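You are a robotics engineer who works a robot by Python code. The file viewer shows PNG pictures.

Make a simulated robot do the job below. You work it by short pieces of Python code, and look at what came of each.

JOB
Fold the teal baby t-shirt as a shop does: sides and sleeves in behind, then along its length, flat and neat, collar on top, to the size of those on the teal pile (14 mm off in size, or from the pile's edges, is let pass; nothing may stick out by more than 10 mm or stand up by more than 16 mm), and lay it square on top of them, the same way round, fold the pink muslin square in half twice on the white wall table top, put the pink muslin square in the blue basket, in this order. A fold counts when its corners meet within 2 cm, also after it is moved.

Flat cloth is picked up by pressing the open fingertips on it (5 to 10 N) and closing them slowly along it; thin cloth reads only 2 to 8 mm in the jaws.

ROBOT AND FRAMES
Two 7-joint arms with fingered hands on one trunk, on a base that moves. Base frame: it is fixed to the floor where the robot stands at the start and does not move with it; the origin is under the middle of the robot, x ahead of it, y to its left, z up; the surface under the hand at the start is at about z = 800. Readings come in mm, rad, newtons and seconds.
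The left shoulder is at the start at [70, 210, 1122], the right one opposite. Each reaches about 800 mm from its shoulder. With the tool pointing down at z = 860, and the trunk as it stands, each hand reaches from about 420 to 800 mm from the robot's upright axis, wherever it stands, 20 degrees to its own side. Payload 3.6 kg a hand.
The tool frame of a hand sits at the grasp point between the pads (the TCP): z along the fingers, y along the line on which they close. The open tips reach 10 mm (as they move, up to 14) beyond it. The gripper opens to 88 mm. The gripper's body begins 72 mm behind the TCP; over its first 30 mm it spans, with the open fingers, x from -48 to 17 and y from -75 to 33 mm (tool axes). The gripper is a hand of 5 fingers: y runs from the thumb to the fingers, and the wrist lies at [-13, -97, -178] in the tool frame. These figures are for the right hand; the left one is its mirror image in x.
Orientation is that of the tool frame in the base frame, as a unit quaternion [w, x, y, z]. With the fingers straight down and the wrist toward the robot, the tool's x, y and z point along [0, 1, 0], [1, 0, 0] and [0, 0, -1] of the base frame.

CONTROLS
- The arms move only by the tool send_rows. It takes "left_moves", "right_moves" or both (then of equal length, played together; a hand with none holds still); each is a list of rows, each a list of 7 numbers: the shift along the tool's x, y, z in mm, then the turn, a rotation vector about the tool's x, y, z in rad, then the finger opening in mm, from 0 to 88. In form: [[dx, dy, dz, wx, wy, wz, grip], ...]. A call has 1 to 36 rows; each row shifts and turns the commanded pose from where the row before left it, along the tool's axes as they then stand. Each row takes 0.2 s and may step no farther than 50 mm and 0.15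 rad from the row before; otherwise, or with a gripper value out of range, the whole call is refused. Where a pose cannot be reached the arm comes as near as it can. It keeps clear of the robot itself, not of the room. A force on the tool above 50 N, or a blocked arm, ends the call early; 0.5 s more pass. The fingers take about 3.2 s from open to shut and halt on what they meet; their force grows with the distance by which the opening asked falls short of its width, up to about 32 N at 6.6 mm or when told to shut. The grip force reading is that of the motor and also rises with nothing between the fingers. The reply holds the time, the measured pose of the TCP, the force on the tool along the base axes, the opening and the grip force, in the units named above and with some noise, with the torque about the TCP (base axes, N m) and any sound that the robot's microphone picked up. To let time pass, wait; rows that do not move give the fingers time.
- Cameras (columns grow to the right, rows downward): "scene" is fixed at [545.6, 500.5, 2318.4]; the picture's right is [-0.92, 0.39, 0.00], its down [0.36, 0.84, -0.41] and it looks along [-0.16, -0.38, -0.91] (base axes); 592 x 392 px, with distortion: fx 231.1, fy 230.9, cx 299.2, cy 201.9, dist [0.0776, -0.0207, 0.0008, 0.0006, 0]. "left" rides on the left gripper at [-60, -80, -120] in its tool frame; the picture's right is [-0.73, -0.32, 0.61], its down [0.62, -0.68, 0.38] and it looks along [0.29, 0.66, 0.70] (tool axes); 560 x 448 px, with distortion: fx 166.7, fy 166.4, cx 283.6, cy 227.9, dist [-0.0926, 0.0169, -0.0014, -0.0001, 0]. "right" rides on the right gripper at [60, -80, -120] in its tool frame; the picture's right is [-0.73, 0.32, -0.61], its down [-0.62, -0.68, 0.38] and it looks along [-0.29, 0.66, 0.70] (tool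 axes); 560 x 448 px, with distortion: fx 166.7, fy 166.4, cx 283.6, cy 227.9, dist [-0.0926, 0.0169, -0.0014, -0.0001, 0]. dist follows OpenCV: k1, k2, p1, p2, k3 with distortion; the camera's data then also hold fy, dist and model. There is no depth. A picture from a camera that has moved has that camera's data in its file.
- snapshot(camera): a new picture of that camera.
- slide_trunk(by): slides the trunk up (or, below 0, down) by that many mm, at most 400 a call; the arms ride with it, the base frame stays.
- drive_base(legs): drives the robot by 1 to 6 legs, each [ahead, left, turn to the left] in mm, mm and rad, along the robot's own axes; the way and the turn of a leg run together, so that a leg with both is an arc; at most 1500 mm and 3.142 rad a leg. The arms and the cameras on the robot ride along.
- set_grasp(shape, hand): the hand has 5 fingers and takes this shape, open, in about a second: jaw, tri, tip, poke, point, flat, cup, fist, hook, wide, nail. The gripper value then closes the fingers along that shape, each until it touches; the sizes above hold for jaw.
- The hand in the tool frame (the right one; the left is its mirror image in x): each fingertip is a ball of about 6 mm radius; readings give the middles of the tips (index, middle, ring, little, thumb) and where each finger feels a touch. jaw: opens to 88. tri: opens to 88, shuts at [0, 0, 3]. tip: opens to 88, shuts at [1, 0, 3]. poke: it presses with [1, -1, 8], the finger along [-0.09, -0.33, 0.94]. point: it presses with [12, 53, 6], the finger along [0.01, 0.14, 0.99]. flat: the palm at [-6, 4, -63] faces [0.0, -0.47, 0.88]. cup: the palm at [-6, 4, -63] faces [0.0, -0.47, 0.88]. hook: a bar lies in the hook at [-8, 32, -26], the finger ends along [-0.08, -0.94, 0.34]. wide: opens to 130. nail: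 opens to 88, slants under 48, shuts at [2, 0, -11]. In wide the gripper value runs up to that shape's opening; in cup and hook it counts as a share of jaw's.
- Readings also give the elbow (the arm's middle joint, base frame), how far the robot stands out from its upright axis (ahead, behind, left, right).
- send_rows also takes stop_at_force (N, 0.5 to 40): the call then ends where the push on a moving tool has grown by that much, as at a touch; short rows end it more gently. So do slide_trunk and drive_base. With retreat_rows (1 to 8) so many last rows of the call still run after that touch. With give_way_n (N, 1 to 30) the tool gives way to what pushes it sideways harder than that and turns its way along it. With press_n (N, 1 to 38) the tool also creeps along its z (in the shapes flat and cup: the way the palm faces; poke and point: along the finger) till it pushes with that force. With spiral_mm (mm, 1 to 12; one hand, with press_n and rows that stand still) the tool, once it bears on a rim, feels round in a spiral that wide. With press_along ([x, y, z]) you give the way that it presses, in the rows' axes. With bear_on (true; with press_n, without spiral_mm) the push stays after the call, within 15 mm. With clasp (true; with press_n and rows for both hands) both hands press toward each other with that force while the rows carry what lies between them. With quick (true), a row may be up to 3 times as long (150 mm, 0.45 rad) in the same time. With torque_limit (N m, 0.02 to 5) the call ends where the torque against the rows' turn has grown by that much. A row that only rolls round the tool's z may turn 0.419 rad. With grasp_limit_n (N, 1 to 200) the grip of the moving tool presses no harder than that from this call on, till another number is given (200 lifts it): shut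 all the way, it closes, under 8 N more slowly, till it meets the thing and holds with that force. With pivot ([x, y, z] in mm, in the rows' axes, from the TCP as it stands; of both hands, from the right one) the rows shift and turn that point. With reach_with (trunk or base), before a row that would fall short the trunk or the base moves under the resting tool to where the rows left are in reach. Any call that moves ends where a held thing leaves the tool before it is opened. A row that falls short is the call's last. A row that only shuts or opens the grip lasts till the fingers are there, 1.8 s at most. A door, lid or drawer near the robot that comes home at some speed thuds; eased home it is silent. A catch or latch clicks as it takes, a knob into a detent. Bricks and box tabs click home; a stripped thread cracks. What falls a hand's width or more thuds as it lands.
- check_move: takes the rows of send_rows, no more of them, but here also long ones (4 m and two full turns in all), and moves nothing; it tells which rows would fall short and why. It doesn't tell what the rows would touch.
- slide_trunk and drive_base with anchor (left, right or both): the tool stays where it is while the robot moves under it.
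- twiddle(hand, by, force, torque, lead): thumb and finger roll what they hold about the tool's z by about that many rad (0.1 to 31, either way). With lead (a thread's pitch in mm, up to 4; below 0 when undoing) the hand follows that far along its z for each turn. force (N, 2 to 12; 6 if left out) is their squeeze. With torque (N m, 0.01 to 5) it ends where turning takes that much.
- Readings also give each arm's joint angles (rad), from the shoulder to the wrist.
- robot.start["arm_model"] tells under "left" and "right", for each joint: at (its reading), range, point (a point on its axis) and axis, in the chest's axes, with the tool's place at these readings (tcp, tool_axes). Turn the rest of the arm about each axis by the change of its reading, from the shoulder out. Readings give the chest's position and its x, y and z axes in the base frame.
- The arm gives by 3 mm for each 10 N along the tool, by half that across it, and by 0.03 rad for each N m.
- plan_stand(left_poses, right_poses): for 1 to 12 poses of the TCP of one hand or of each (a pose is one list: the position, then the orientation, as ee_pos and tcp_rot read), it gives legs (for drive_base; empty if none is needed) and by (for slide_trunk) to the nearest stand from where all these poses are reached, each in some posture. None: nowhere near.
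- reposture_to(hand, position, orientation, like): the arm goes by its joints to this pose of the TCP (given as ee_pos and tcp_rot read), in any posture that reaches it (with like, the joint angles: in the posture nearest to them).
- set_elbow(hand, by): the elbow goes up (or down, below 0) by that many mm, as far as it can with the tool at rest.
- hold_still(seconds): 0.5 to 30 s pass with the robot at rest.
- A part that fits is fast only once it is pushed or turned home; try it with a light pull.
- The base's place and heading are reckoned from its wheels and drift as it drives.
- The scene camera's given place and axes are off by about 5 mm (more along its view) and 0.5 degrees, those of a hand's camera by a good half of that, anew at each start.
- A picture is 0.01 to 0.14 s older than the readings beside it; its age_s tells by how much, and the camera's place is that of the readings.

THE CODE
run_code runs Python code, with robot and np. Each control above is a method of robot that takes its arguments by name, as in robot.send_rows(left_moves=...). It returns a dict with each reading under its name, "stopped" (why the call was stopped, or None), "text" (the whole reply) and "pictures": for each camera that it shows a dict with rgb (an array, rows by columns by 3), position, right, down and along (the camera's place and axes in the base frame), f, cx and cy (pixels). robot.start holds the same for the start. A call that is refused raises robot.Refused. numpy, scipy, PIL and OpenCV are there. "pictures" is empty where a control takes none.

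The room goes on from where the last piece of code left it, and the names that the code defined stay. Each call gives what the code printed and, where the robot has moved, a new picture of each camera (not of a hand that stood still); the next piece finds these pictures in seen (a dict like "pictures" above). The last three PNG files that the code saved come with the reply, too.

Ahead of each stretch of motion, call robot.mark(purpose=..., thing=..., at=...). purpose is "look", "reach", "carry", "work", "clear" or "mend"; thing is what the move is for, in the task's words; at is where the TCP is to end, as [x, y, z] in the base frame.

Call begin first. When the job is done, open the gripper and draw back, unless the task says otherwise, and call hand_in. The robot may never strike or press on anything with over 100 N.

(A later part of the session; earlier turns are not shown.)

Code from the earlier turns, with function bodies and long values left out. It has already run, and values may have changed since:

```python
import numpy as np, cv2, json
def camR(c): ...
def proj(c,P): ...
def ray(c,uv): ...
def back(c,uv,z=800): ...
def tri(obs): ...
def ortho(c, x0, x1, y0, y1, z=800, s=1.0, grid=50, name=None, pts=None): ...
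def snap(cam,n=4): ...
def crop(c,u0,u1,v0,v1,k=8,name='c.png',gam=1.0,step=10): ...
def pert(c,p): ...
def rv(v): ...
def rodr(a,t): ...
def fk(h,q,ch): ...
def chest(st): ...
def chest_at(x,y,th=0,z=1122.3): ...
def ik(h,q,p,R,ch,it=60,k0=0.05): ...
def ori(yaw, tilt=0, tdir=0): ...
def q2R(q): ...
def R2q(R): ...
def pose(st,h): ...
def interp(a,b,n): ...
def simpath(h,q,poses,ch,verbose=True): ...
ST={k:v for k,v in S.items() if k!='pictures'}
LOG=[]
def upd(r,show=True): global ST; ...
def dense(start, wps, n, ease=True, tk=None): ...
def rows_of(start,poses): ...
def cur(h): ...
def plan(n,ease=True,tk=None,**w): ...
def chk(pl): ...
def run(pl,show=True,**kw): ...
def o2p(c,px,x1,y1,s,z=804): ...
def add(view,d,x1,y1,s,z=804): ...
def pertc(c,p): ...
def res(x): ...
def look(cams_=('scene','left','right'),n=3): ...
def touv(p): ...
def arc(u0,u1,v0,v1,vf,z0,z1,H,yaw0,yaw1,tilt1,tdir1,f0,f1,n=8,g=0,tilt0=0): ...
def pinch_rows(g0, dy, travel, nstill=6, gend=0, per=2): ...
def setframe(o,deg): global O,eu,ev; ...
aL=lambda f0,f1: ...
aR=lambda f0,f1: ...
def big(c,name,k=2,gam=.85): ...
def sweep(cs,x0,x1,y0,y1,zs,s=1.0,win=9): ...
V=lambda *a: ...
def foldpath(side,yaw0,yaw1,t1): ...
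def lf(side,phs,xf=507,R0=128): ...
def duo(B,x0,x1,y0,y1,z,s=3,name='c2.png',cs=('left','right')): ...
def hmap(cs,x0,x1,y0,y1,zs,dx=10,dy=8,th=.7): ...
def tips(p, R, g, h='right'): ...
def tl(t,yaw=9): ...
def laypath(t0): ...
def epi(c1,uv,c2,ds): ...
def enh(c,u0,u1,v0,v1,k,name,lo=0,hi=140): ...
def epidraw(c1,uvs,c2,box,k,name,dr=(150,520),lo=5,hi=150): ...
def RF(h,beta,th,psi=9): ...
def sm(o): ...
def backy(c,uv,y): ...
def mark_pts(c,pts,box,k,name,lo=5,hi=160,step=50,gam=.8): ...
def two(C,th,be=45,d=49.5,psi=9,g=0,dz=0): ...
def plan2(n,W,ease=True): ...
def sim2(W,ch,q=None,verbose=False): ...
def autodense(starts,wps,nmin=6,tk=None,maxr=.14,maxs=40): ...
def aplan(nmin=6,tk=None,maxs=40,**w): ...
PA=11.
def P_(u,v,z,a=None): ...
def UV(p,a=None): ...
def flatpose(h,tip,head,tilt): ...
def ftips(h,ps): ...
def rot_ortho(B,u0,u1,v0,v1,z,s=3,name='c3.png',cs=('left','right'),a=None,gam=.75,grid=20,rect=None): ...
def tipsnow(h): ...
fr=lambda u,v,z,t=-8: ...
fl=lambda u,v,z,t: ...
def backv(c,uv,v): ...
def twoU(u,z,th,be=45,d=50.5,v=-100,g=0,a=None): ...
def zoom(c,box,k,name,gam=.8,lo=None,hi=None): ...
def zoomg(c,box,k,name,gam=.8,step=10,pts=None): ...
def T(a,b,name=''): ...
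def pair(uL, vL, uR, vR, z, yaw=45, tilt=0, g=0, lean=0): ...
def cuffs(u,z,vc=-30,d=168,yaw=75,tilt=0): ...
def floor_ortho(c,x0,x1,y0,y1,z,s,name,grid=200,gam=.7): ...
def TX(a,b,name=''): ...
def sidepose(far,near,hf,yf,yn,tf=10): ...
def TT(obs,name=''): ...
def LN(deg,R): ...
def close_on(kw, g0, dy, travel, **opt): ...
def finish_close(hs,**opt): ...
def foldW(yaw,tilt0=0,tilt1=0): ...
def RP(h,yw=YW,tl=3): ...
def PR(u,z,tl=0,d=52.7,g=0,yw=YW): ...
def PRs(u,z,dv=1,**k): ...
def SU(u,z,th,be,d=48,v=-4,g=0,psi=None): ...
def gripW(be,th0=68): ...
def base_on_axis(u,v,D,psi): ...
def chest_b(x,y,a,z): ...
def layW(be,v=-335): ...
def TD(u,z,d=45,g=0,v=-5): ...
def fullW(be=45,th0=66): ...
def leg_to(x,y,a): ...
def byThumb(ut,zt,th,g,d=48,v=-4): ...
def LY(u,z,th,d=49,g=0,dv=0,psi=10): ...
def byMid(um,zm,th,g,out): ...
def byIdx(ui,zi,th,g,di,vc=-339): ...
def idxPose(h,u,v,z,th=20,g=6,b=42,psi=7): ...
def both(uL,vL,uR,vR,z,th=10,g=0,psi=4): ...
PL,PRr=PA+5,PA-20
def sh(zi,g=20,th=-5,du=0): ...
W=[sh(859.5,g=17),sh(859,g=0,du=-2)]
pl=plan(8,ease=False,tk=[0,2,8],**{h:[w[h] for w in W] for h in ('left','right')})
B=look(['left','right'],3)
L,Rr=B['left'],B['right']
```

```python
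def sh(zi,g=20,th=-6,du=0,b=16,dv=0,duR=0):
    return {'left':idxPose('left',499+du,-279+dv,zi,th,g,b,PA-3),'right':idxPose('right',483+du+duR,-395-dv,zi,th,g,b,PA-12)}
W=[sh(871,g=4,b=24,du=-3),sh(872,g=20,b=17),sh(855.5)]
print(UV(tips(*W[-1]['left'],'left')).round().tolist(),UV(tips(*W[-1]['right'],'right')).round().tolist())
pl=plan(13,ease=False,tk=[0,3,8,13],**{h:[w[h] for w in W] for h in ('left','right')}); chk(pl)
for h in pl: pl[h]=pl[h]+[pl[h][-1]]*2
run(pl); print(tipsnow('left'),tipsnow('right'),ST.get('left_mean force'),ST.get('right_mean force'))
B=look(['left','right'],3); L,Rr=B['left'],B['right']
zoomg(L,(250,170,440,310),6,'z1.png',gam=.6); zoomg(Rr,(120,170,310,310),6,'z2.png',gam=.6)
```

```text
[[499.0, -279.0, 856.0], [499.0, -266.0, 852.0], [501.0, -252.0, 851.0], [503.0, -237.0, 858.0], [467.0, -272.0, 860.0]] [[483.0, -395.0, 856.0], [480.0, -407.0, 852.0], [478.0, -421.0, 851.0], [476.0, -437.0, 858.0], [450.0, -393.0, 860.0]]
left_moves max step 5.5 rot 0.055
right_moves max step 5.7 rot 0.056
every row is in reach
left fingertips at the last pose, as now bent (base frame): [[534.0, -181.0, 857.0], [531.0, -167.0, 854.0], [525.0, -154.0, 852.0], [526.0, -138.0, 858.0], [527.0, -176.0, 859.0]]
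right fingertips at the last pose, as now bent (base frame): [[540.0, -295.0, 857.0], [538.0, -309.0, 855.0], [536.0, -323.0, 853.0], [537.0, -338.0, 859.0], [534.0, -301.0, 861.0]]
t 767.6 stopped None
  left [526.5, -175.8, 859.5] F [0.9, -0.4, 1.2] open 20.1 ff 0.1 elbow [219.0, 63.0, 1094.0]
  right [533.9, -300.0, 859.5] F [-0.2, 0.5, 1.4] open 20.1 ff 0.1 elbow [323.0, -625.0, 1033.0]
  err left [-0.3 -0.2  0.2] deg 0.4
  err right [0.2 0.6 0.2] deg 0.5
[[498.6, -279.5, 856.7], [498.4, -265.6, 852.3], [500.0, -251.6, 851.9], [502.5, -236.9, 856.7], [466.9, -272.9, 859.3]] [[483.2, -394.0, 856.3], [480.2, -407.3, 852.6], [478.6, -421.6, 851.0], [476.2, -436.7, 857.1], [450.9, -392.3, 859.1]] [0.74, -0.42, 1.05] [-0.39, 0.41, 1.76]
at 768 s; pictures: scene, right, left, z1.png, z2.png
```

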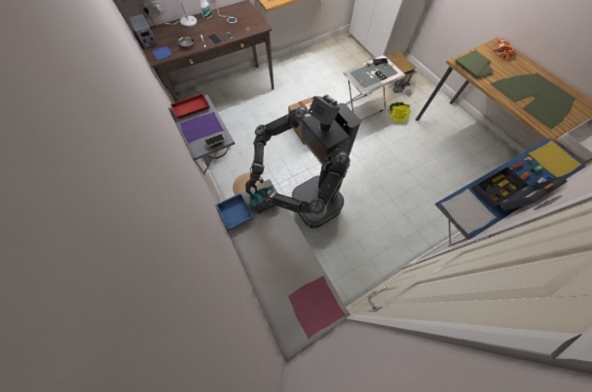

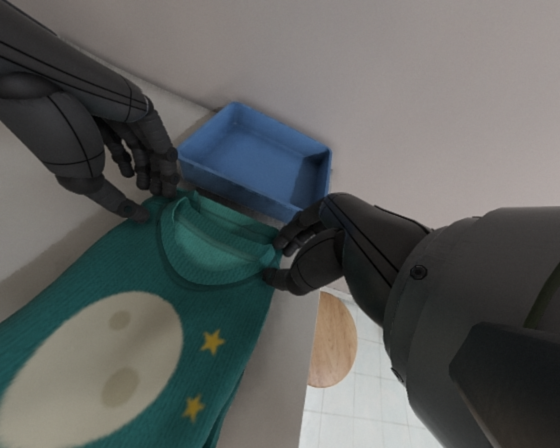

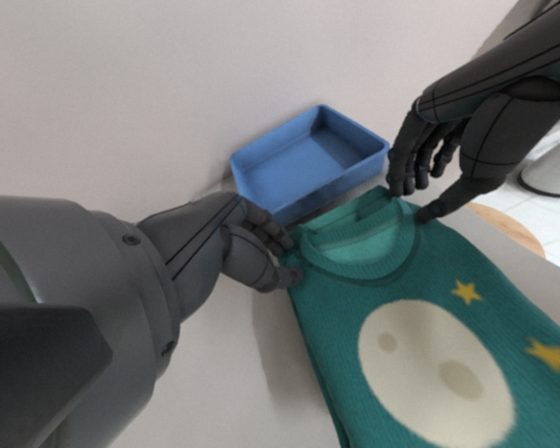

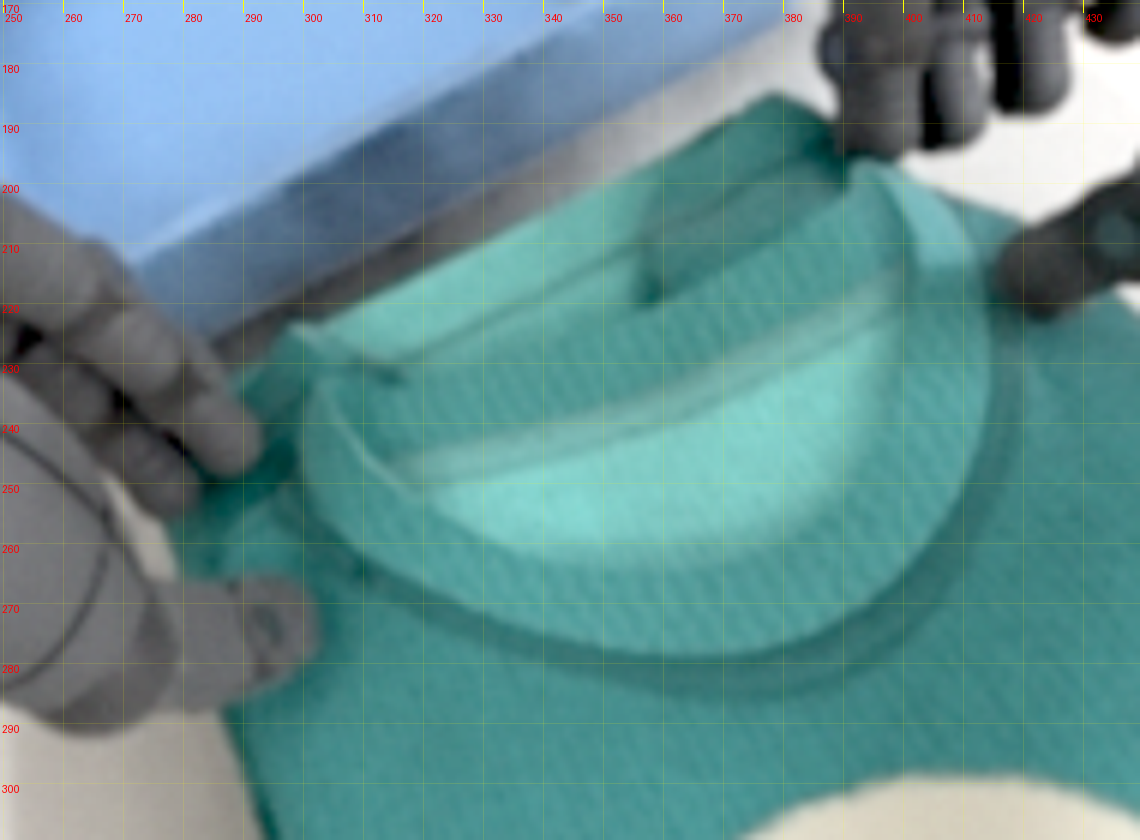

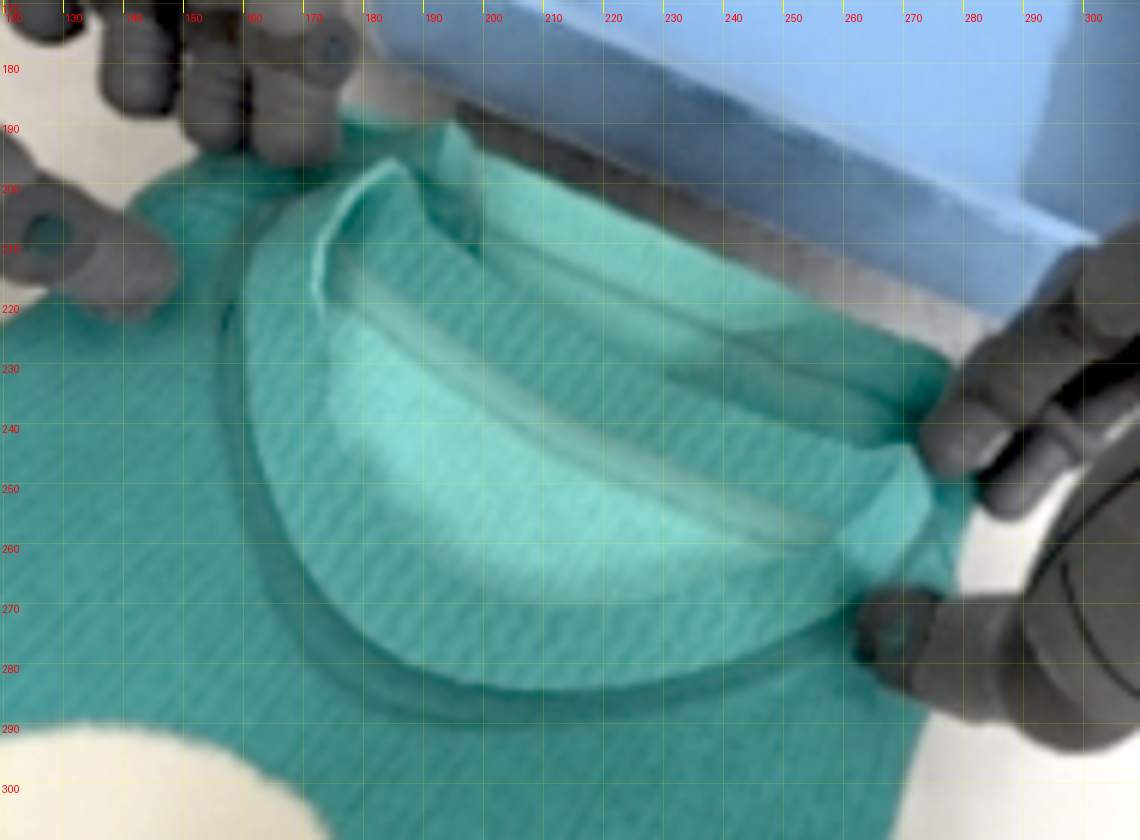

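```python
B=look(); L=B['left']; Rr=B['right']
big(L,'c1.png'); big(Rr,'c2.png')
print(ST['text'])
```

```text
t: 767.6
left_ee_pos: [526.5, -175.8, 859.5]
left_tcp_rot: [0.074, 0.644, 0.75, -0.132]
left_contact_force: [0.9, -0.4, 1.2]
left_mean force: [0.74, -0.42, 1.05]
left_ft_torque: [0.11, 0.16, 0.0]
left_opening: 20.1
left_finger_force: 0.1
left_shape: jaw
left_fingertips: [[-5.1, 15.9, 2.7], [9.5, 15.3, 3.1], [23.1, 16.2, -0.6], [35.9, 17.4, -9.5], [-0.2, -16.3, 2.0]]
left_joint angles: [1.279, 0.585, -1.578, 1.552, 0.942, -0.902, 1.225]
left_elbow: [219.0, 63.0, 1094.0]
right_ee_pos: [533.9, -300.0, 859.5]
right_tcp_rot: [-0.135, 0.711, 0.687, 0.067]
right_contact_force: [-0.2, 0.5, 1.4]
right_mean force: [-0.39, 0.41, 1.76]
right_ft_torque: [-0.1, 0.02, -0.04]
right_opening: 20.1
right_finger_force: 0.1
right_shape: jaw
right_fingertips: [[5.0, 15.7, 3.2], [-9.1, 16.0, 2.9], [-23.2, 17.6, 0.2], [-36.1, 17.8, -10.0], [0.0, -16.3, 2.1]]
right_joint angles: [1.014, 0.524, -1.244, 1.653, 0.637, -1.225, 1.407]
right_elbow: [323.0, -625.0, 1033.0]
left joints allow a turn about the tool's z of: [0.524, -1.571]
right joints allow a turn about the tool's z of: [1.571, -2.094]
trunk travel left (down, up): [-708.0, 232.0]
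robot x, y, heading: [-45.1, -340.9, 0.173]
stands out: [640.0, 270.0, 420.0, 410.0]
chest position: [-40.4, -344.1, 1172.3]
chest axes: [[0.9847, 0.174, -0.0032], [-0.174, 0.9847, -0.0001], [0.0031, 0.0007, 1.0]]
at 768 s; pictures: c1.png, c2.png
```

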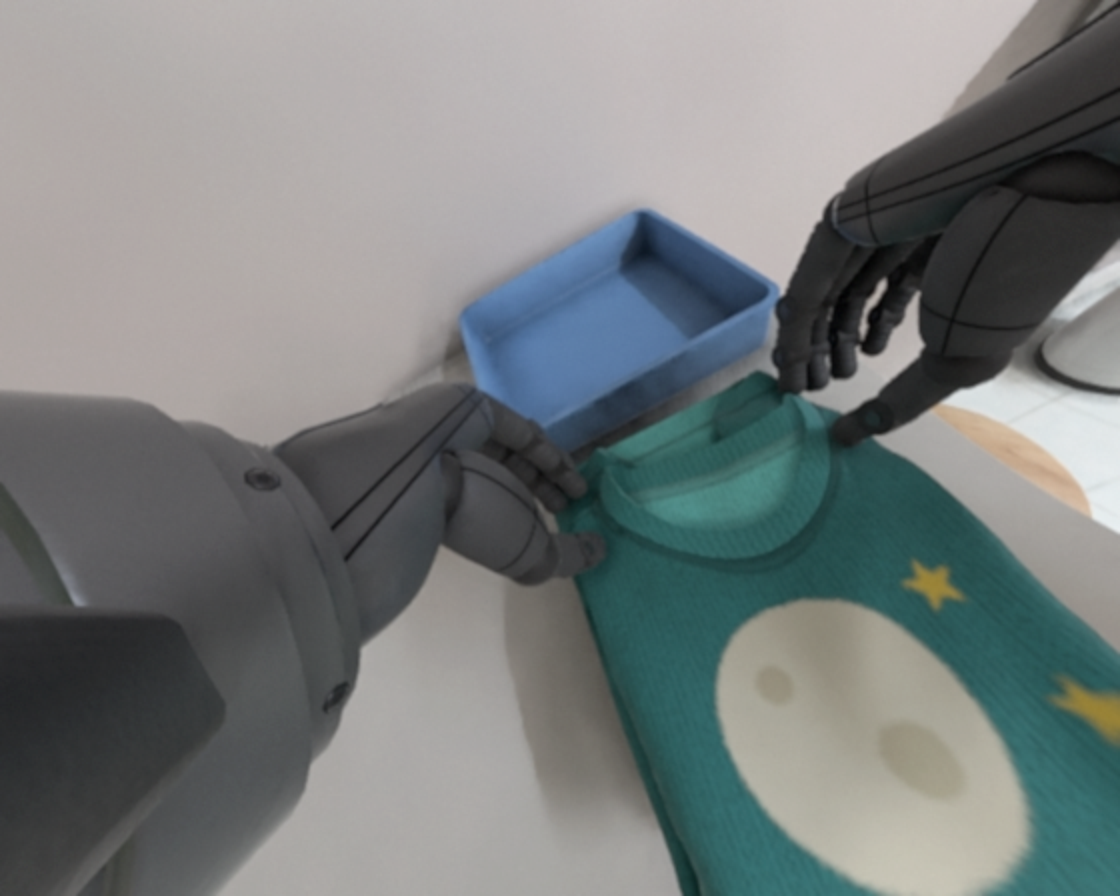

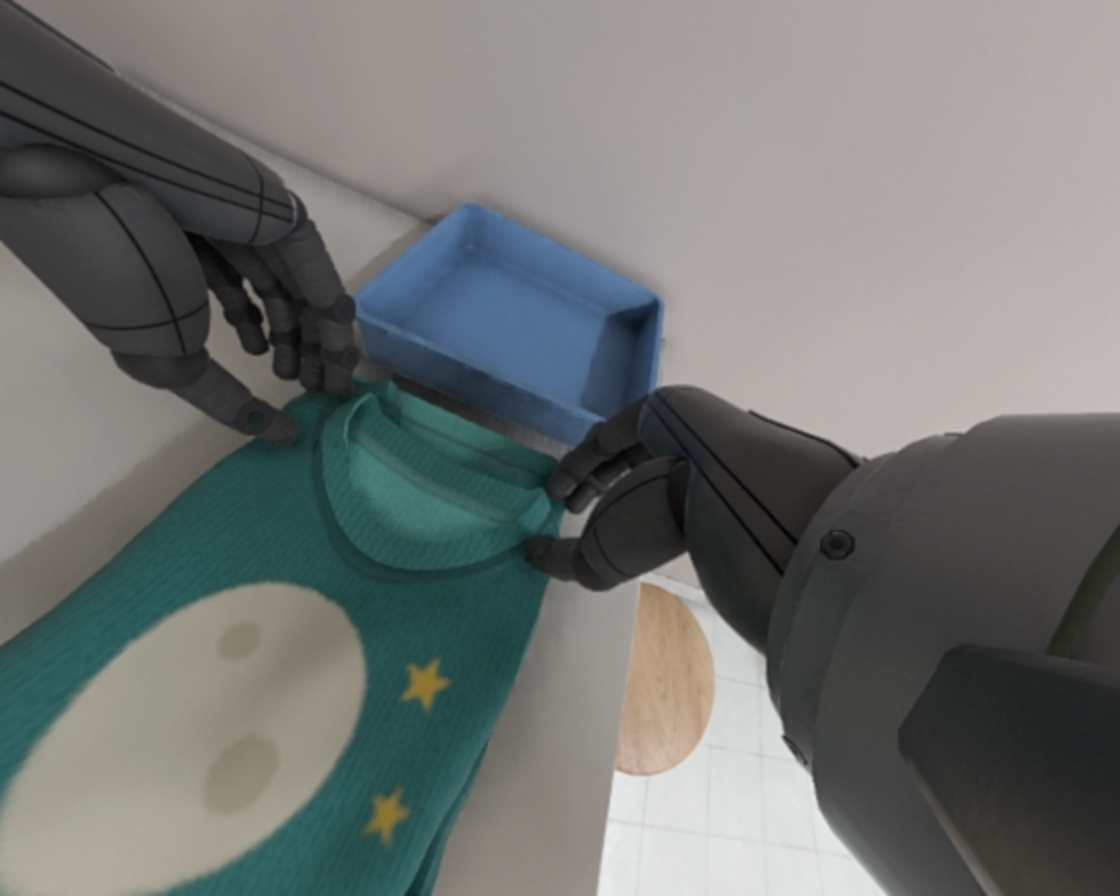

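```python
zoomg(L,(250,160,460,320),5,'c1.png'); zoomg(Rr,(110,160,320,320),5,'c2.png')
print(tipsnow('left'),tipsnow('right'))
for s in LOG[-6:]: print(s['t'],s['left_contact_force'],s.get('left_mean force'),s['right_contact_force'],s.get('right_mean force'),s['left_ee_pos'][2],s['left_opening'])
print([k for k in ST.keys()])
```

```text
[[498.6, -279.5, 856.7], [498.4, -265.6, 852.3], [500.0, -251.6, 851.9], [502.5, -236.9, 856.7], [466.9, -272.9, 859.3]] [[483.2, -394.0, 856.3], [480.2, -407.3, 852.6], [478.6, -421.6, 851.0], [476.2, -436.7, 857.1], [450.9, -392.3, 859.1]]
753.6 [2.2, -1.5, -0.6] [1.45, -0.41, -0.64] [0.9, 0.7, 1.2] [0.95, 0.17, 1.6] 873.0 1.4
755.2 [1.7, -2.0, -0.9] [1.45, -0.41, -0.64] [1.1, 0.3, 1.4] [0.95, 0.17, 1.6] 860.5 1.4
758.9 [1.6, -1.2, -1.7] [1.45, -0.41, -0.64] [0.0, 0.0, 0.1] [0.95, 0.17, 1.6] 935.6 23.5
762.0 [1.0, -0.7, -0.2] [1.45, -0.41, -0.64] [0.2, 0.6, 1.8] [0.95, 0.17, 1.6] 864.0 19.4
764.2 [0.6, -0.8, -0.7] [0.84, -0.9, -0.73] [0.3, 0.2, 1.3] [0.2, 0.43, 1.16] 860.7 4.1
767.6 [0.9, -0.4, 1.2] [0.74, -0.42, 1.05] [-0.2, 0.5, 1.4] [-0.39, 0.41, 1.76] 859.5 20.1
['stopped', 'text', 't', 'left_ee_pos', 'left_tcp_rot', 'left_contact_force', 'left_ft_torque', 'left_opening', 'left_finger_force', 'left_shape', 'left_fingertips', 'left_joint angles', 'left_elbow', 'right_ee_pos', 'right_tcp_rot', 'right_contact_force', 'right_ft_torque', 'right_opening', 'right_finger_force', 'right_shape', 'right_fingertips', 'right_joint angles', 'right_elbow', 'trunk travel left (down, up)', 'robot x, y, heading', 'stands out', 'chest position', 'chest axes', 'arm_model', "left joints allow a turn about the tool's z of", "right joints allow a turn about the tool's z of", 'left_mean force', 'right_mean force', 'left_still pressing with', 'right_still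 pressing with', 'stopped in row 5 (left hand)', 'right hand out of reach, approached as far as the arm can', 'left hand out of reach, approached as far as the arm can', 'stopped in row 4 (right hand)', 'right_touch', 'left_touch']
at 768 s; pictures: c1.png, c2.png
```

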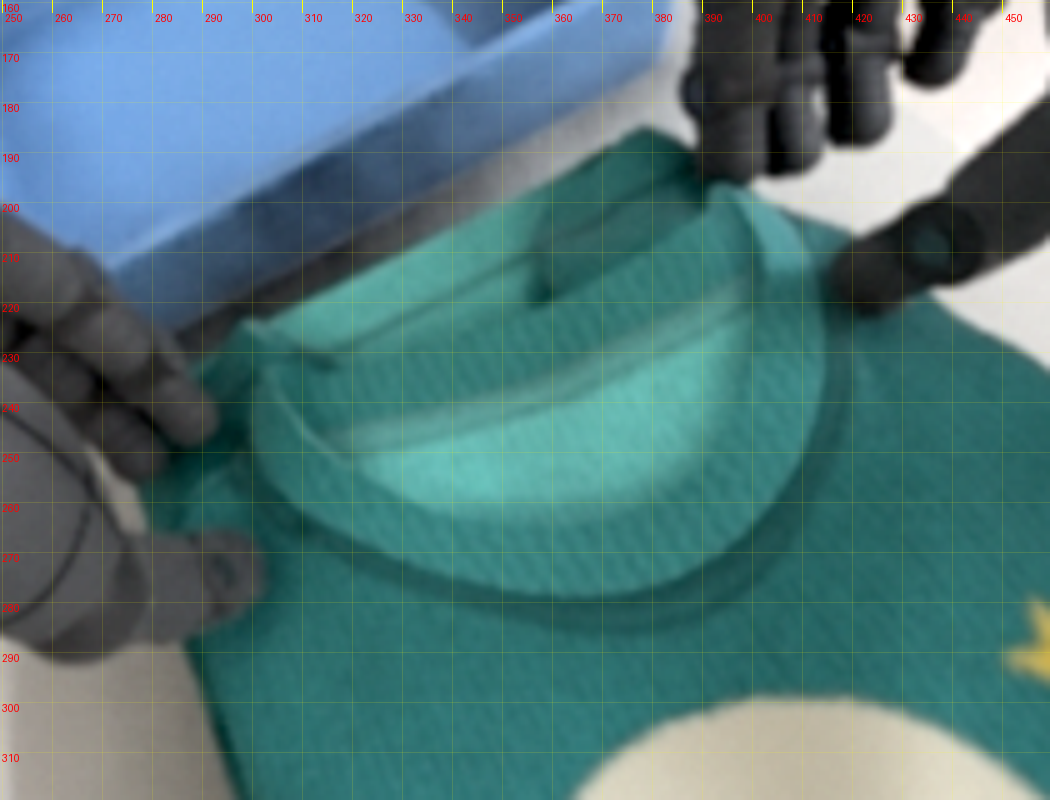

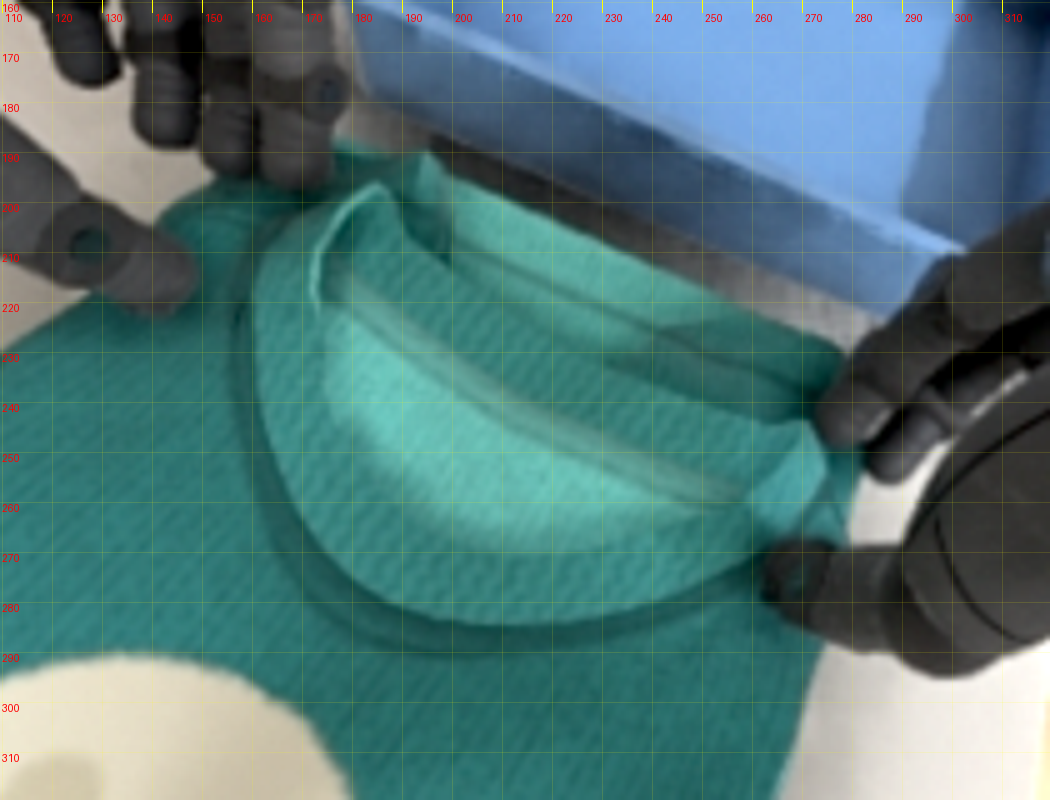

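```python
def sh2(zL,zR,g,th=-5,duL=0,duR=0,dv=0):
    return {'left':idxPose('left',499+duL,-279+dv,zL,th,g,16,PA-3),'right':idxPose('right',483+duR,-395-dv,zR,th,g,16,PA-12)}
pl={h:[] for h in ['left','right']}
seq=[(855.0,854.8,20),(854.3,853.8,20),(854.3,853.8,20),(854.3,853.8,20)]
for zL,zR,g in seq:
    w=sh2(zL,zR,g)
    for h in pl: pl[h].append(w[h])
# thumbs advance, fingers stay
for gpos,gc in [(18,16),(16,16),(14,12),(12,12),(8,0),(4,0),(3,0),(3,0),(3,0),(3,0)]:
    w=sh2(854.3+0.6*(20-gpos)/17,853.8+0.8*(20-gpos)/17,gpos)
    for h in pl: pl[h].append((w[h][0],w[h][1],gc))
for h in pl: print(h,np.round(UV(tips(*pl[h][3],h)),1).tolist(), np.round(UV(tips(pl[h][-1][0],pl[h][-1][1],3,h)),1).tolist())
chk(pl)
robot.mark(purpose='work',thing='teal baby t-shirt shoulders',at=pl['right'][-1][0].round().tolist())
r=run(pl,grasp_limit_n=10); finish_close(['left','right'])
print(tipsnow('left'),tipsnow('right'),ST['left_mean force'],ST['right_mean force'],r.get('left_touch'),r.get('right_touch'))
B=look(); L=B['left']; Rr=B['right']
zoomg(L,(250,160,460,320),5,'c1.png'); zoomg(Rr,(110,160,320,320),5,'c2.png')
```

```text
left [[499.0, -279.0, 854.3], [499.4, -266.4, 850.8], [501.0, -252.3, 849.5], [503.4, -236.7, 856.6], [466.5, -272.4, 857.8]] [[499.0, -279.0, 854.9], [499.4, -266.4, 851.4], [501.0, -252.3, 850.1], [503.4, -236.7, 857.2], [483.4, -273.3, 856.9]]
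right [[483.0, -395.0, 853.8], [480.1, -407.3, 850.3], [478.0, -421.3, 849.0], [476.3, -437.0, 856.1], [449.9, -392.9, 857.3]] [[483.0, -395.0, 854.6], [480.1, -407.3, 851.1], [478.0, -421.3, 849.8], [476.3, -437.0, 856.9], [466.5, -396.4, 856.6]]
left_moves max step 2.0 rot 0.017
right_moves max step 2.0 rot 0.015
every row is in reach
left fingertips at the last pose, as now bent (base frame): [[552.0, -177.0, 854.0], [550.0, -164.0, 850.0], [548.0, -150.0, 849.0], [548.0, -135.0, 855.0], [519.0, -177.0, 856.0]]
right fingertips at the last pose, as now bent (base frame): [[558.0, -296.0, 855.0], [557.0, -309.0, 851.0], [558.0, -324.0, 850.0], [559.0, -339.0, 856.0], [525.0, -300.0, 857.0]]
t 770.2 stopped stopped in row 13 (left hand): the held thing left the tool; the commanded pose is now the measured one
  left [535.4, -174.5, 857.5] F [0.5, -0.6, 0.0] open 0.3 ff 0.1 elbow [223.0, 58.0, 1093.0]
  right [541.5, -300.9, 857.4] F [-0.6, 0.9, 1.1] open 8.2 ff 10.1 elbow [324.0, -622.0, 1033.0]
  err left [ 0.3 -0.1 -0.2] deg 0.2
  err right [-0.6 -0.2  0. ] deg 0.6
t 771.3 stopped None
  left [535.4, -174.4, 857.4] F [0.1, -0.5, -0.1] open 0.0 ff 10.3 elbow [223.0, 58.0, 1093.0]
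  right [541.6, -301.0, 857.3] F [-0.1, 1.0, 0.8] open 5.8 ff 10.4 elbow [324.0, -622.0, 1033.0]
[[494.1, -280.5, 856.0], [492.2, -265.8, 850.6], [490.9, -251.2, 850.6], [495.0, -237.3, 857.2], [492.2, -274.1, 855.3]] [[480.3, -394.4, 856.0], [478.1, -407.9, 852.1], [473.1, -421.2, 850.7], [473.4, -437.7, 857.6], [474.5, -398.9, 857.6]] [0.4, -0.52, 0.18] [-0.24, 0.95, 1.0] None None
at 772 s; pictures: scene, right, left, c1.png, c2.png
```

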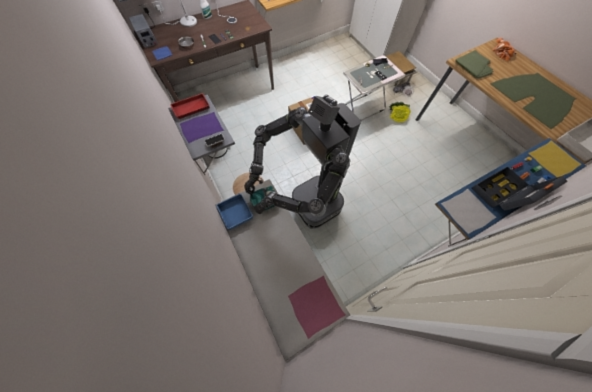

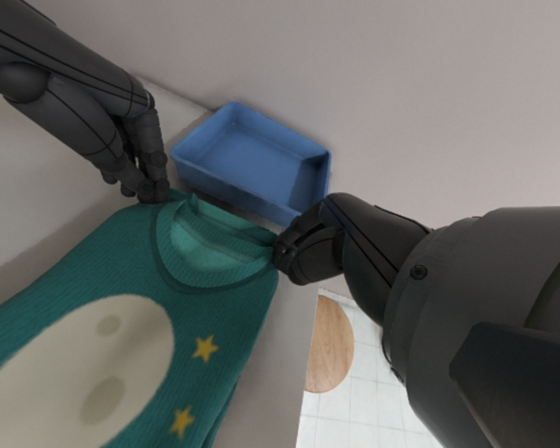

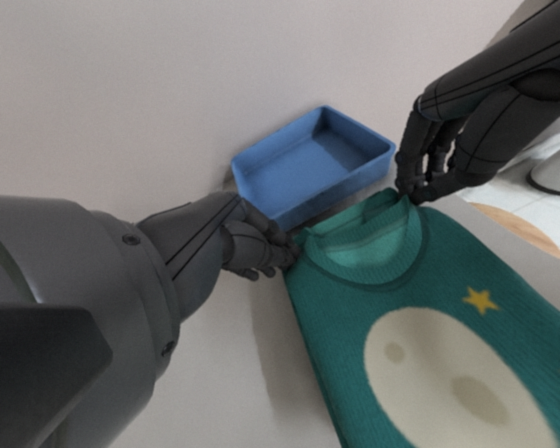

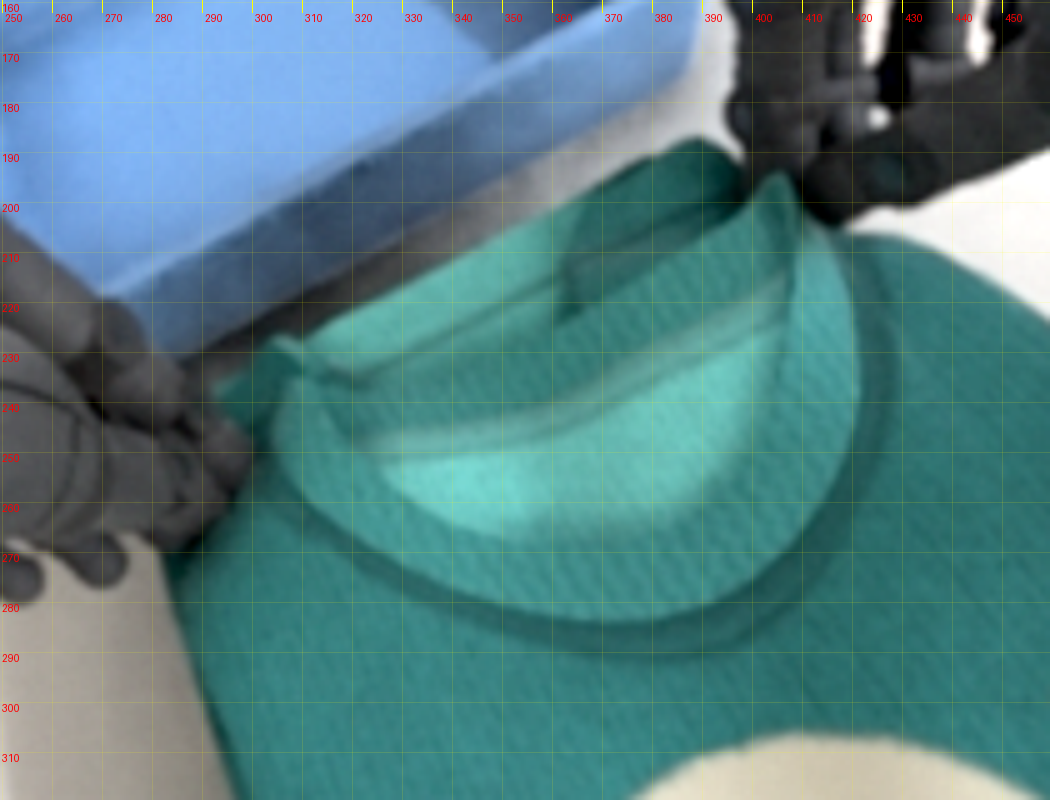

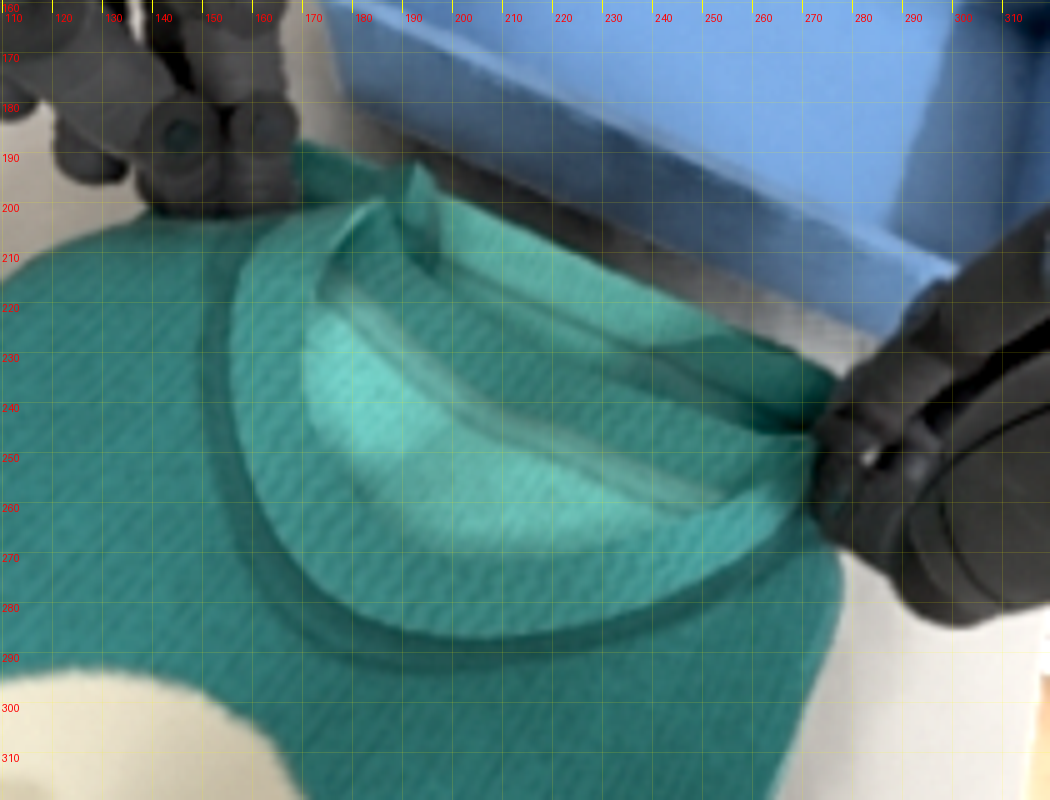

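```python
big(L,'c1.png'); big(Rr,'c2.png')
rot_ortho(B,380,560,-440,-230,862,s=3,name='c3.png')
```

```text
at 772 s; pictures: c1.png, c2.png, c3.png
```

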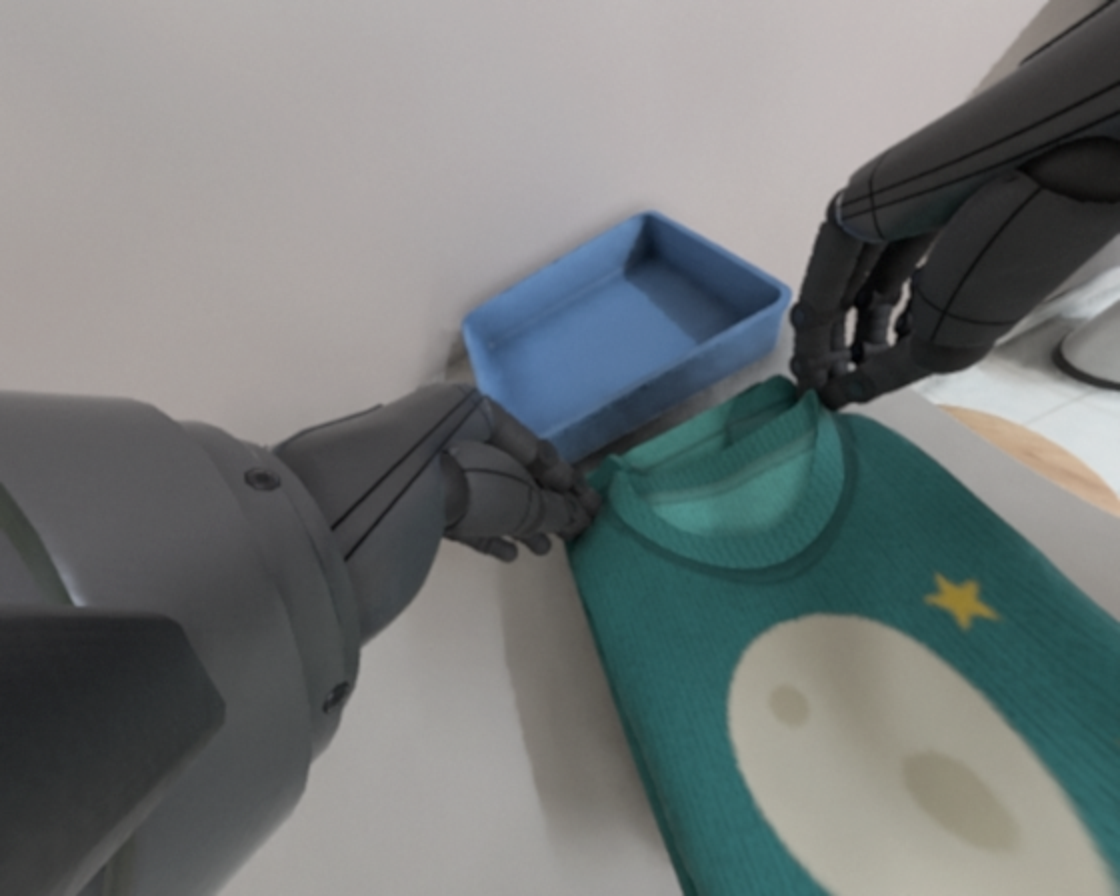

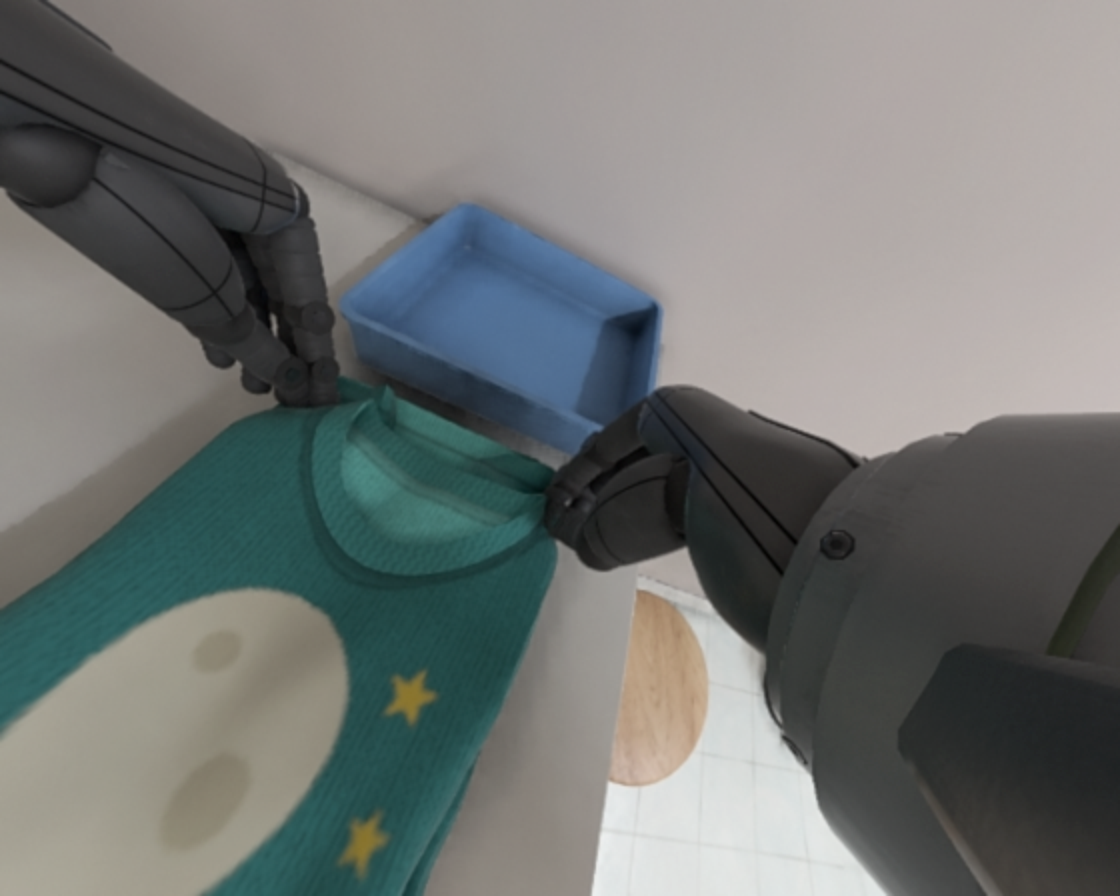

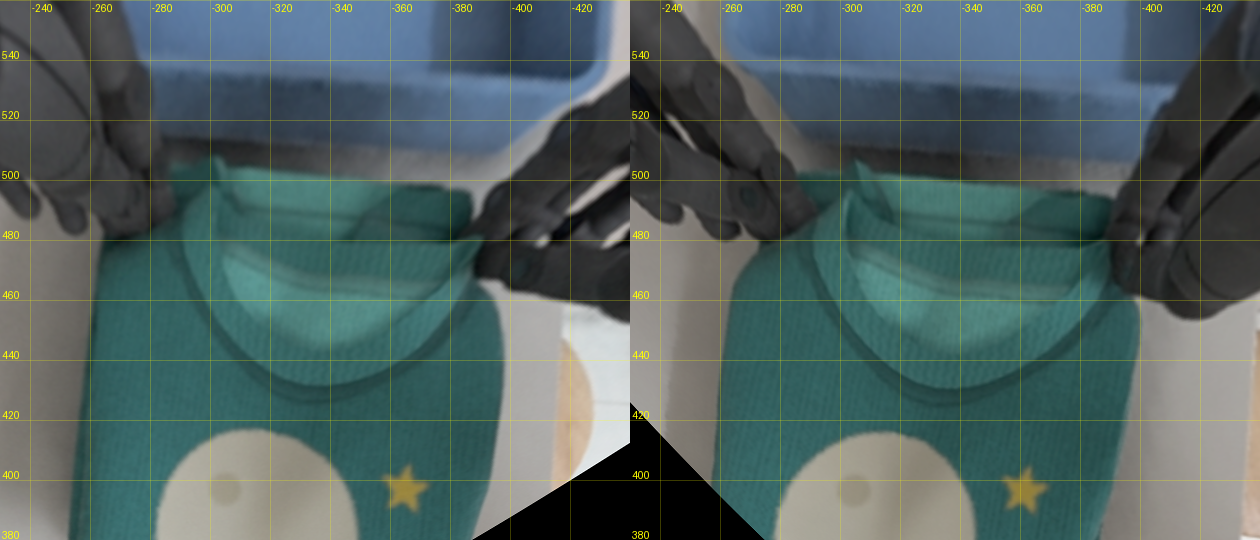

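```python
TT([(L,(480.5,301)),(Rr,(205,347.5))],'star1')
TT([(L,(394,352.5)),(Rr,(108,326))],'crater small')
TT([(L,(480,401)),(Rr,(102,400))],'crater big')
TT([(L,(405.5,194)),(Rr,(270,247))],'neck R')
TT([(L,(305,227)),(Rr,(193,192))],'hem flap tip L?')
TT([(L,(308,235)),(Rr,(186,199))],'neck L?')
TT([(L,(364,222)),(Rr,(231,232))],'R flap inner')
zoomg(L,(280,200,360,270),12,'c1.png',step=5); zoomg(Rr,(140,170,220,240),12,'c2.png',step=5)
```

```text
star1 [ 397. -361.  869.] [[-0.1, -0.1], [-0.0, 0.1]]
crater small [ 396. -305.  862.] [[0.5, 0.9], [0.8, -0.9]]
crater big [ 369. -324.  870.] [[-0.1, -0.1], [-0.1, 0.1]]
neck R [ 477. -386.  868.] [[0.6, 1.0], [0.5, -1.0]]
hem flap tip L? [ 511. -303.  856.] [[0.1, 0.2], [0.1, -0.2]]
neck L? [ 501. -301.  856.] [[0.2, 0.4], [0.2, -0.5]]
R flap inner [ 484. -350.  854.] [[-0.3, -0.7], [-0.4, 0.6]]
at 772 s; pictures: c1.png, c2.png
```

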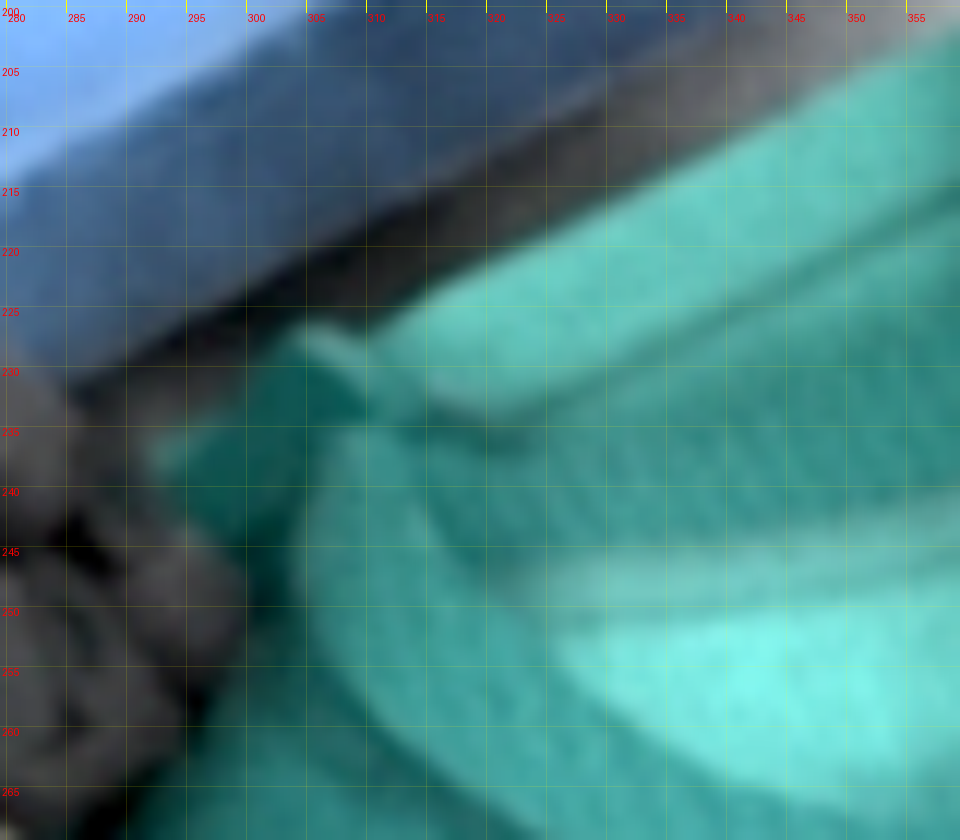

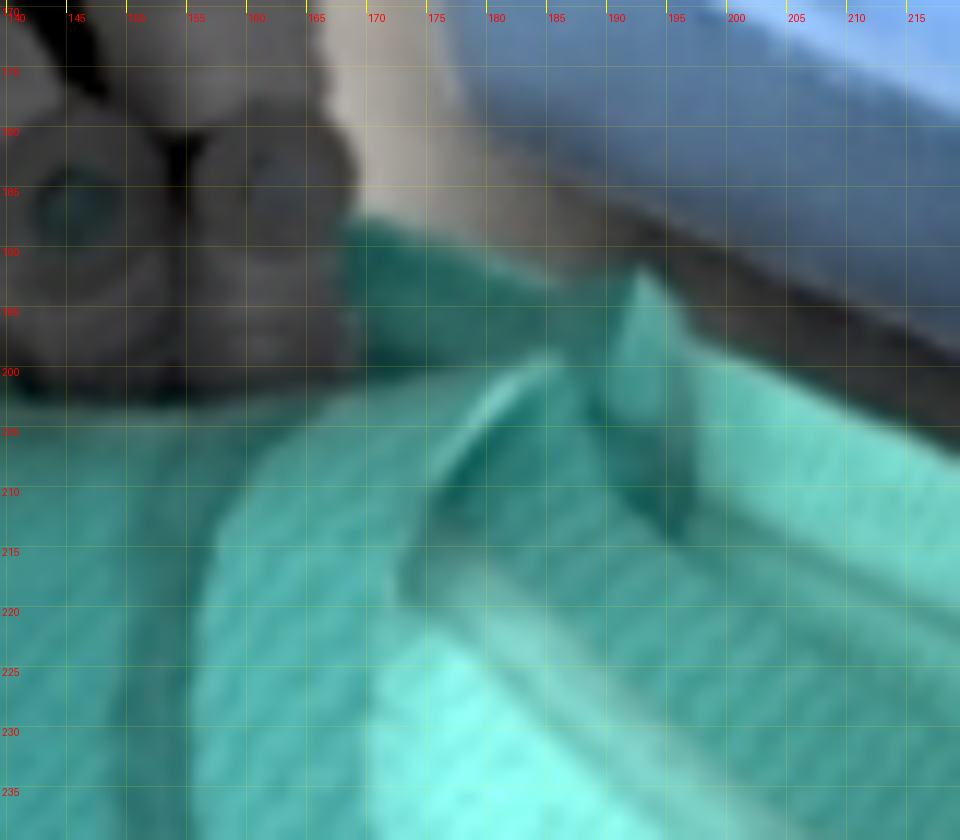

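```python
def orthoUV(c,u0,u1,v0,v1,z,s=1.0):
    H=int((u1-u0)*s);W=int((v1-v0)*s)
    U=u1-(np.arange(H)+.5)/s; Vv=v1-(np.arange(W)+.5)/s
    UU,VV=np.meshgrid(U,Vv,indexing='ij'); aa=np.radians(PA)
    P=np.stack([UU*np.cos(aa)-VV*np.sin(aa),UU*np.sin(aa)+VV*np.cos(aa),np.full((H,W),float(z))],-1)
    uv_=proj(c,P).astype(np.float32)
    return cv2.remap(c['rgb'],uv_[...,0],uv_[...,1],cv2.INTER_CUBIC)
def hmapUV(cs,u0,u1,v0,v1,zs,du=8,dv=8,th=.6,win=9,s=1.5):
    cost=[]
    for z in zs:
        ims=[cv2.cvtColor(orthoUV(c,u0,u1,v0,v1,z,s),cv2.COLOR_RGB2GRAY).astype(np.float32) for c in cs]
        ims=[np.log(i+5) for i in ims]
        ims=[cv2.GaussianBlur(i,(0,0),.6*s)-cv2.GaussianBlur(i,(0,0),3*s) for i in ims]
        f=lambda x:cv2.GaussianBlur(x,(0,0),win/2*s)
        cost.append(f(ims[0]*ims[1])/np.sqrt(f(ims[0]**2)*f(ims[1]**2)+1e-10))
    cost=np.array(cost); Z=np.array(zs)[cost.argmax(0)]; C=cost.max(0)
    print('   ',' '.join('%4d'%y for y in range(v1-2,v0,-dv)))
    for x in range(u1-2,u0,-du): print(x,' '.join(('%4d'%(Z[int((u1-x)*s),int((v1-y)*s)]-800) if C[int((u1-x)*s),int((v1-y)*s)]>th else '   .') for y in range(v1-2,v0,-dv)))
B8=look(('left','right'),8)
hmapUV([B8['left'],B8['right']],350,520,-410,-250,np.arange(842,882,.5),du=6)
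```

```text
-252 -260 -268 -276 -284 -292 -300 -308 -316 -324 -332 -340 -348 -356 -364 -372 -380 -388 -396 -404
518    .    .    .    .    .   81   80   80   79   79   42   77   77   76   76   75   74   46    .    .
512    .    .    .    .    .    .   54   80   79   42   42   42   77   77   76   42   42    .    .    .
506    .    .    .    .    .    .   54   54   45   42   42   42   42   42   42   42   42   62   80    .
500    .    .    .    .    .   53   56   56   49   53   52   51    .   44   44   46   68   63   71    .
494    .    .    .   81    .    .    .    .   80   62    .    .    .    .    .    .   53    .    .    .
488   45    .    .    .   57    .    .    .    .    .    .   42    .   42   42   42   55   55    .   58
482   46   81   81    .    .   61   62   62    .    .   54   48   46   46   48   48   56    .    .   58
476    .   81    .    .    .   62   62   62   62   61   61   48   47   47   55   58   58   59    .    .
470   55    .    .    .   62   63   62   61   62   66   67   56   42    .   55   61   59    .   81    .
464   56   56   55    .   63   63   63   61   61   66   68   43   43    .    .   60   59    .    .    .
458   57   57   57    .   63   63   63   62   61   68    .   47   58   56    .   59   58   56    .    .
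452   57   57   57    .   63   63   62   62   61   67   61   59   59   57   59   59   58   57   56   55
446   57   57   57    .   63   62   62   62   62   66   60   54   61   61   61   60   59   59   59   58
440   57   57   58    .    .   62   62   62   63   66   66   54   56   60   61   61   60   62   61   61
434   57   57    .    .    .   63   62   63   63   66   61   54   57   60   61   61   62   63   63   63
428   57   57    .    .   64   63   61   61   64   66   60   54   58   60   61   65   65   64   64   64
422   56   56    .    .   64   61   59   56   61   69   67   59   59   61    .   66   66   65   65   64
416   56   56    .    .   63   61   60   56   60   69   68   69   67   67   67   67   66   65   65   65
410   56   56    .   66   64   62   60   57   61   69   69   69   69   68   68   68   67   66   66   64
404    .    .    .   65   65   63   62   61   62   68   69   70   69   68   68   68   67   66   65    .
398    .    .    .    .   66   65   63   62   62   67   69   69   69   69   68   68   66   66    .    .
392    .    .    .    .   67   67   64   62   62   65   69   69   69   69   69    .    .    .    .    .
386    .    .    .    .    .    .   62   62   63   66   69   69   69   69    .    .    .    .    .    .
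380    .    .    .    .    .    .    .   63   66   67   70   70   69    .    .    .    .    .    .    .
374    .    .    .    .    .    .   51   63   67   68   70   70    .    .    .    .    .    .    .    .
368    .    .    .    .    .    .   51   73   63   64   68    .    .    .    .    .    .    .    .    .
362    .    .    .    .    .    .    .   78   81   57   58    .    .    .    .    .    .    .    .    .
356    .    .    .    .    .    .    .   81   81   57   58   58    .    .    .    .    .    .    .    .
at 772 s; pictures: none, as the robot has not moved
```

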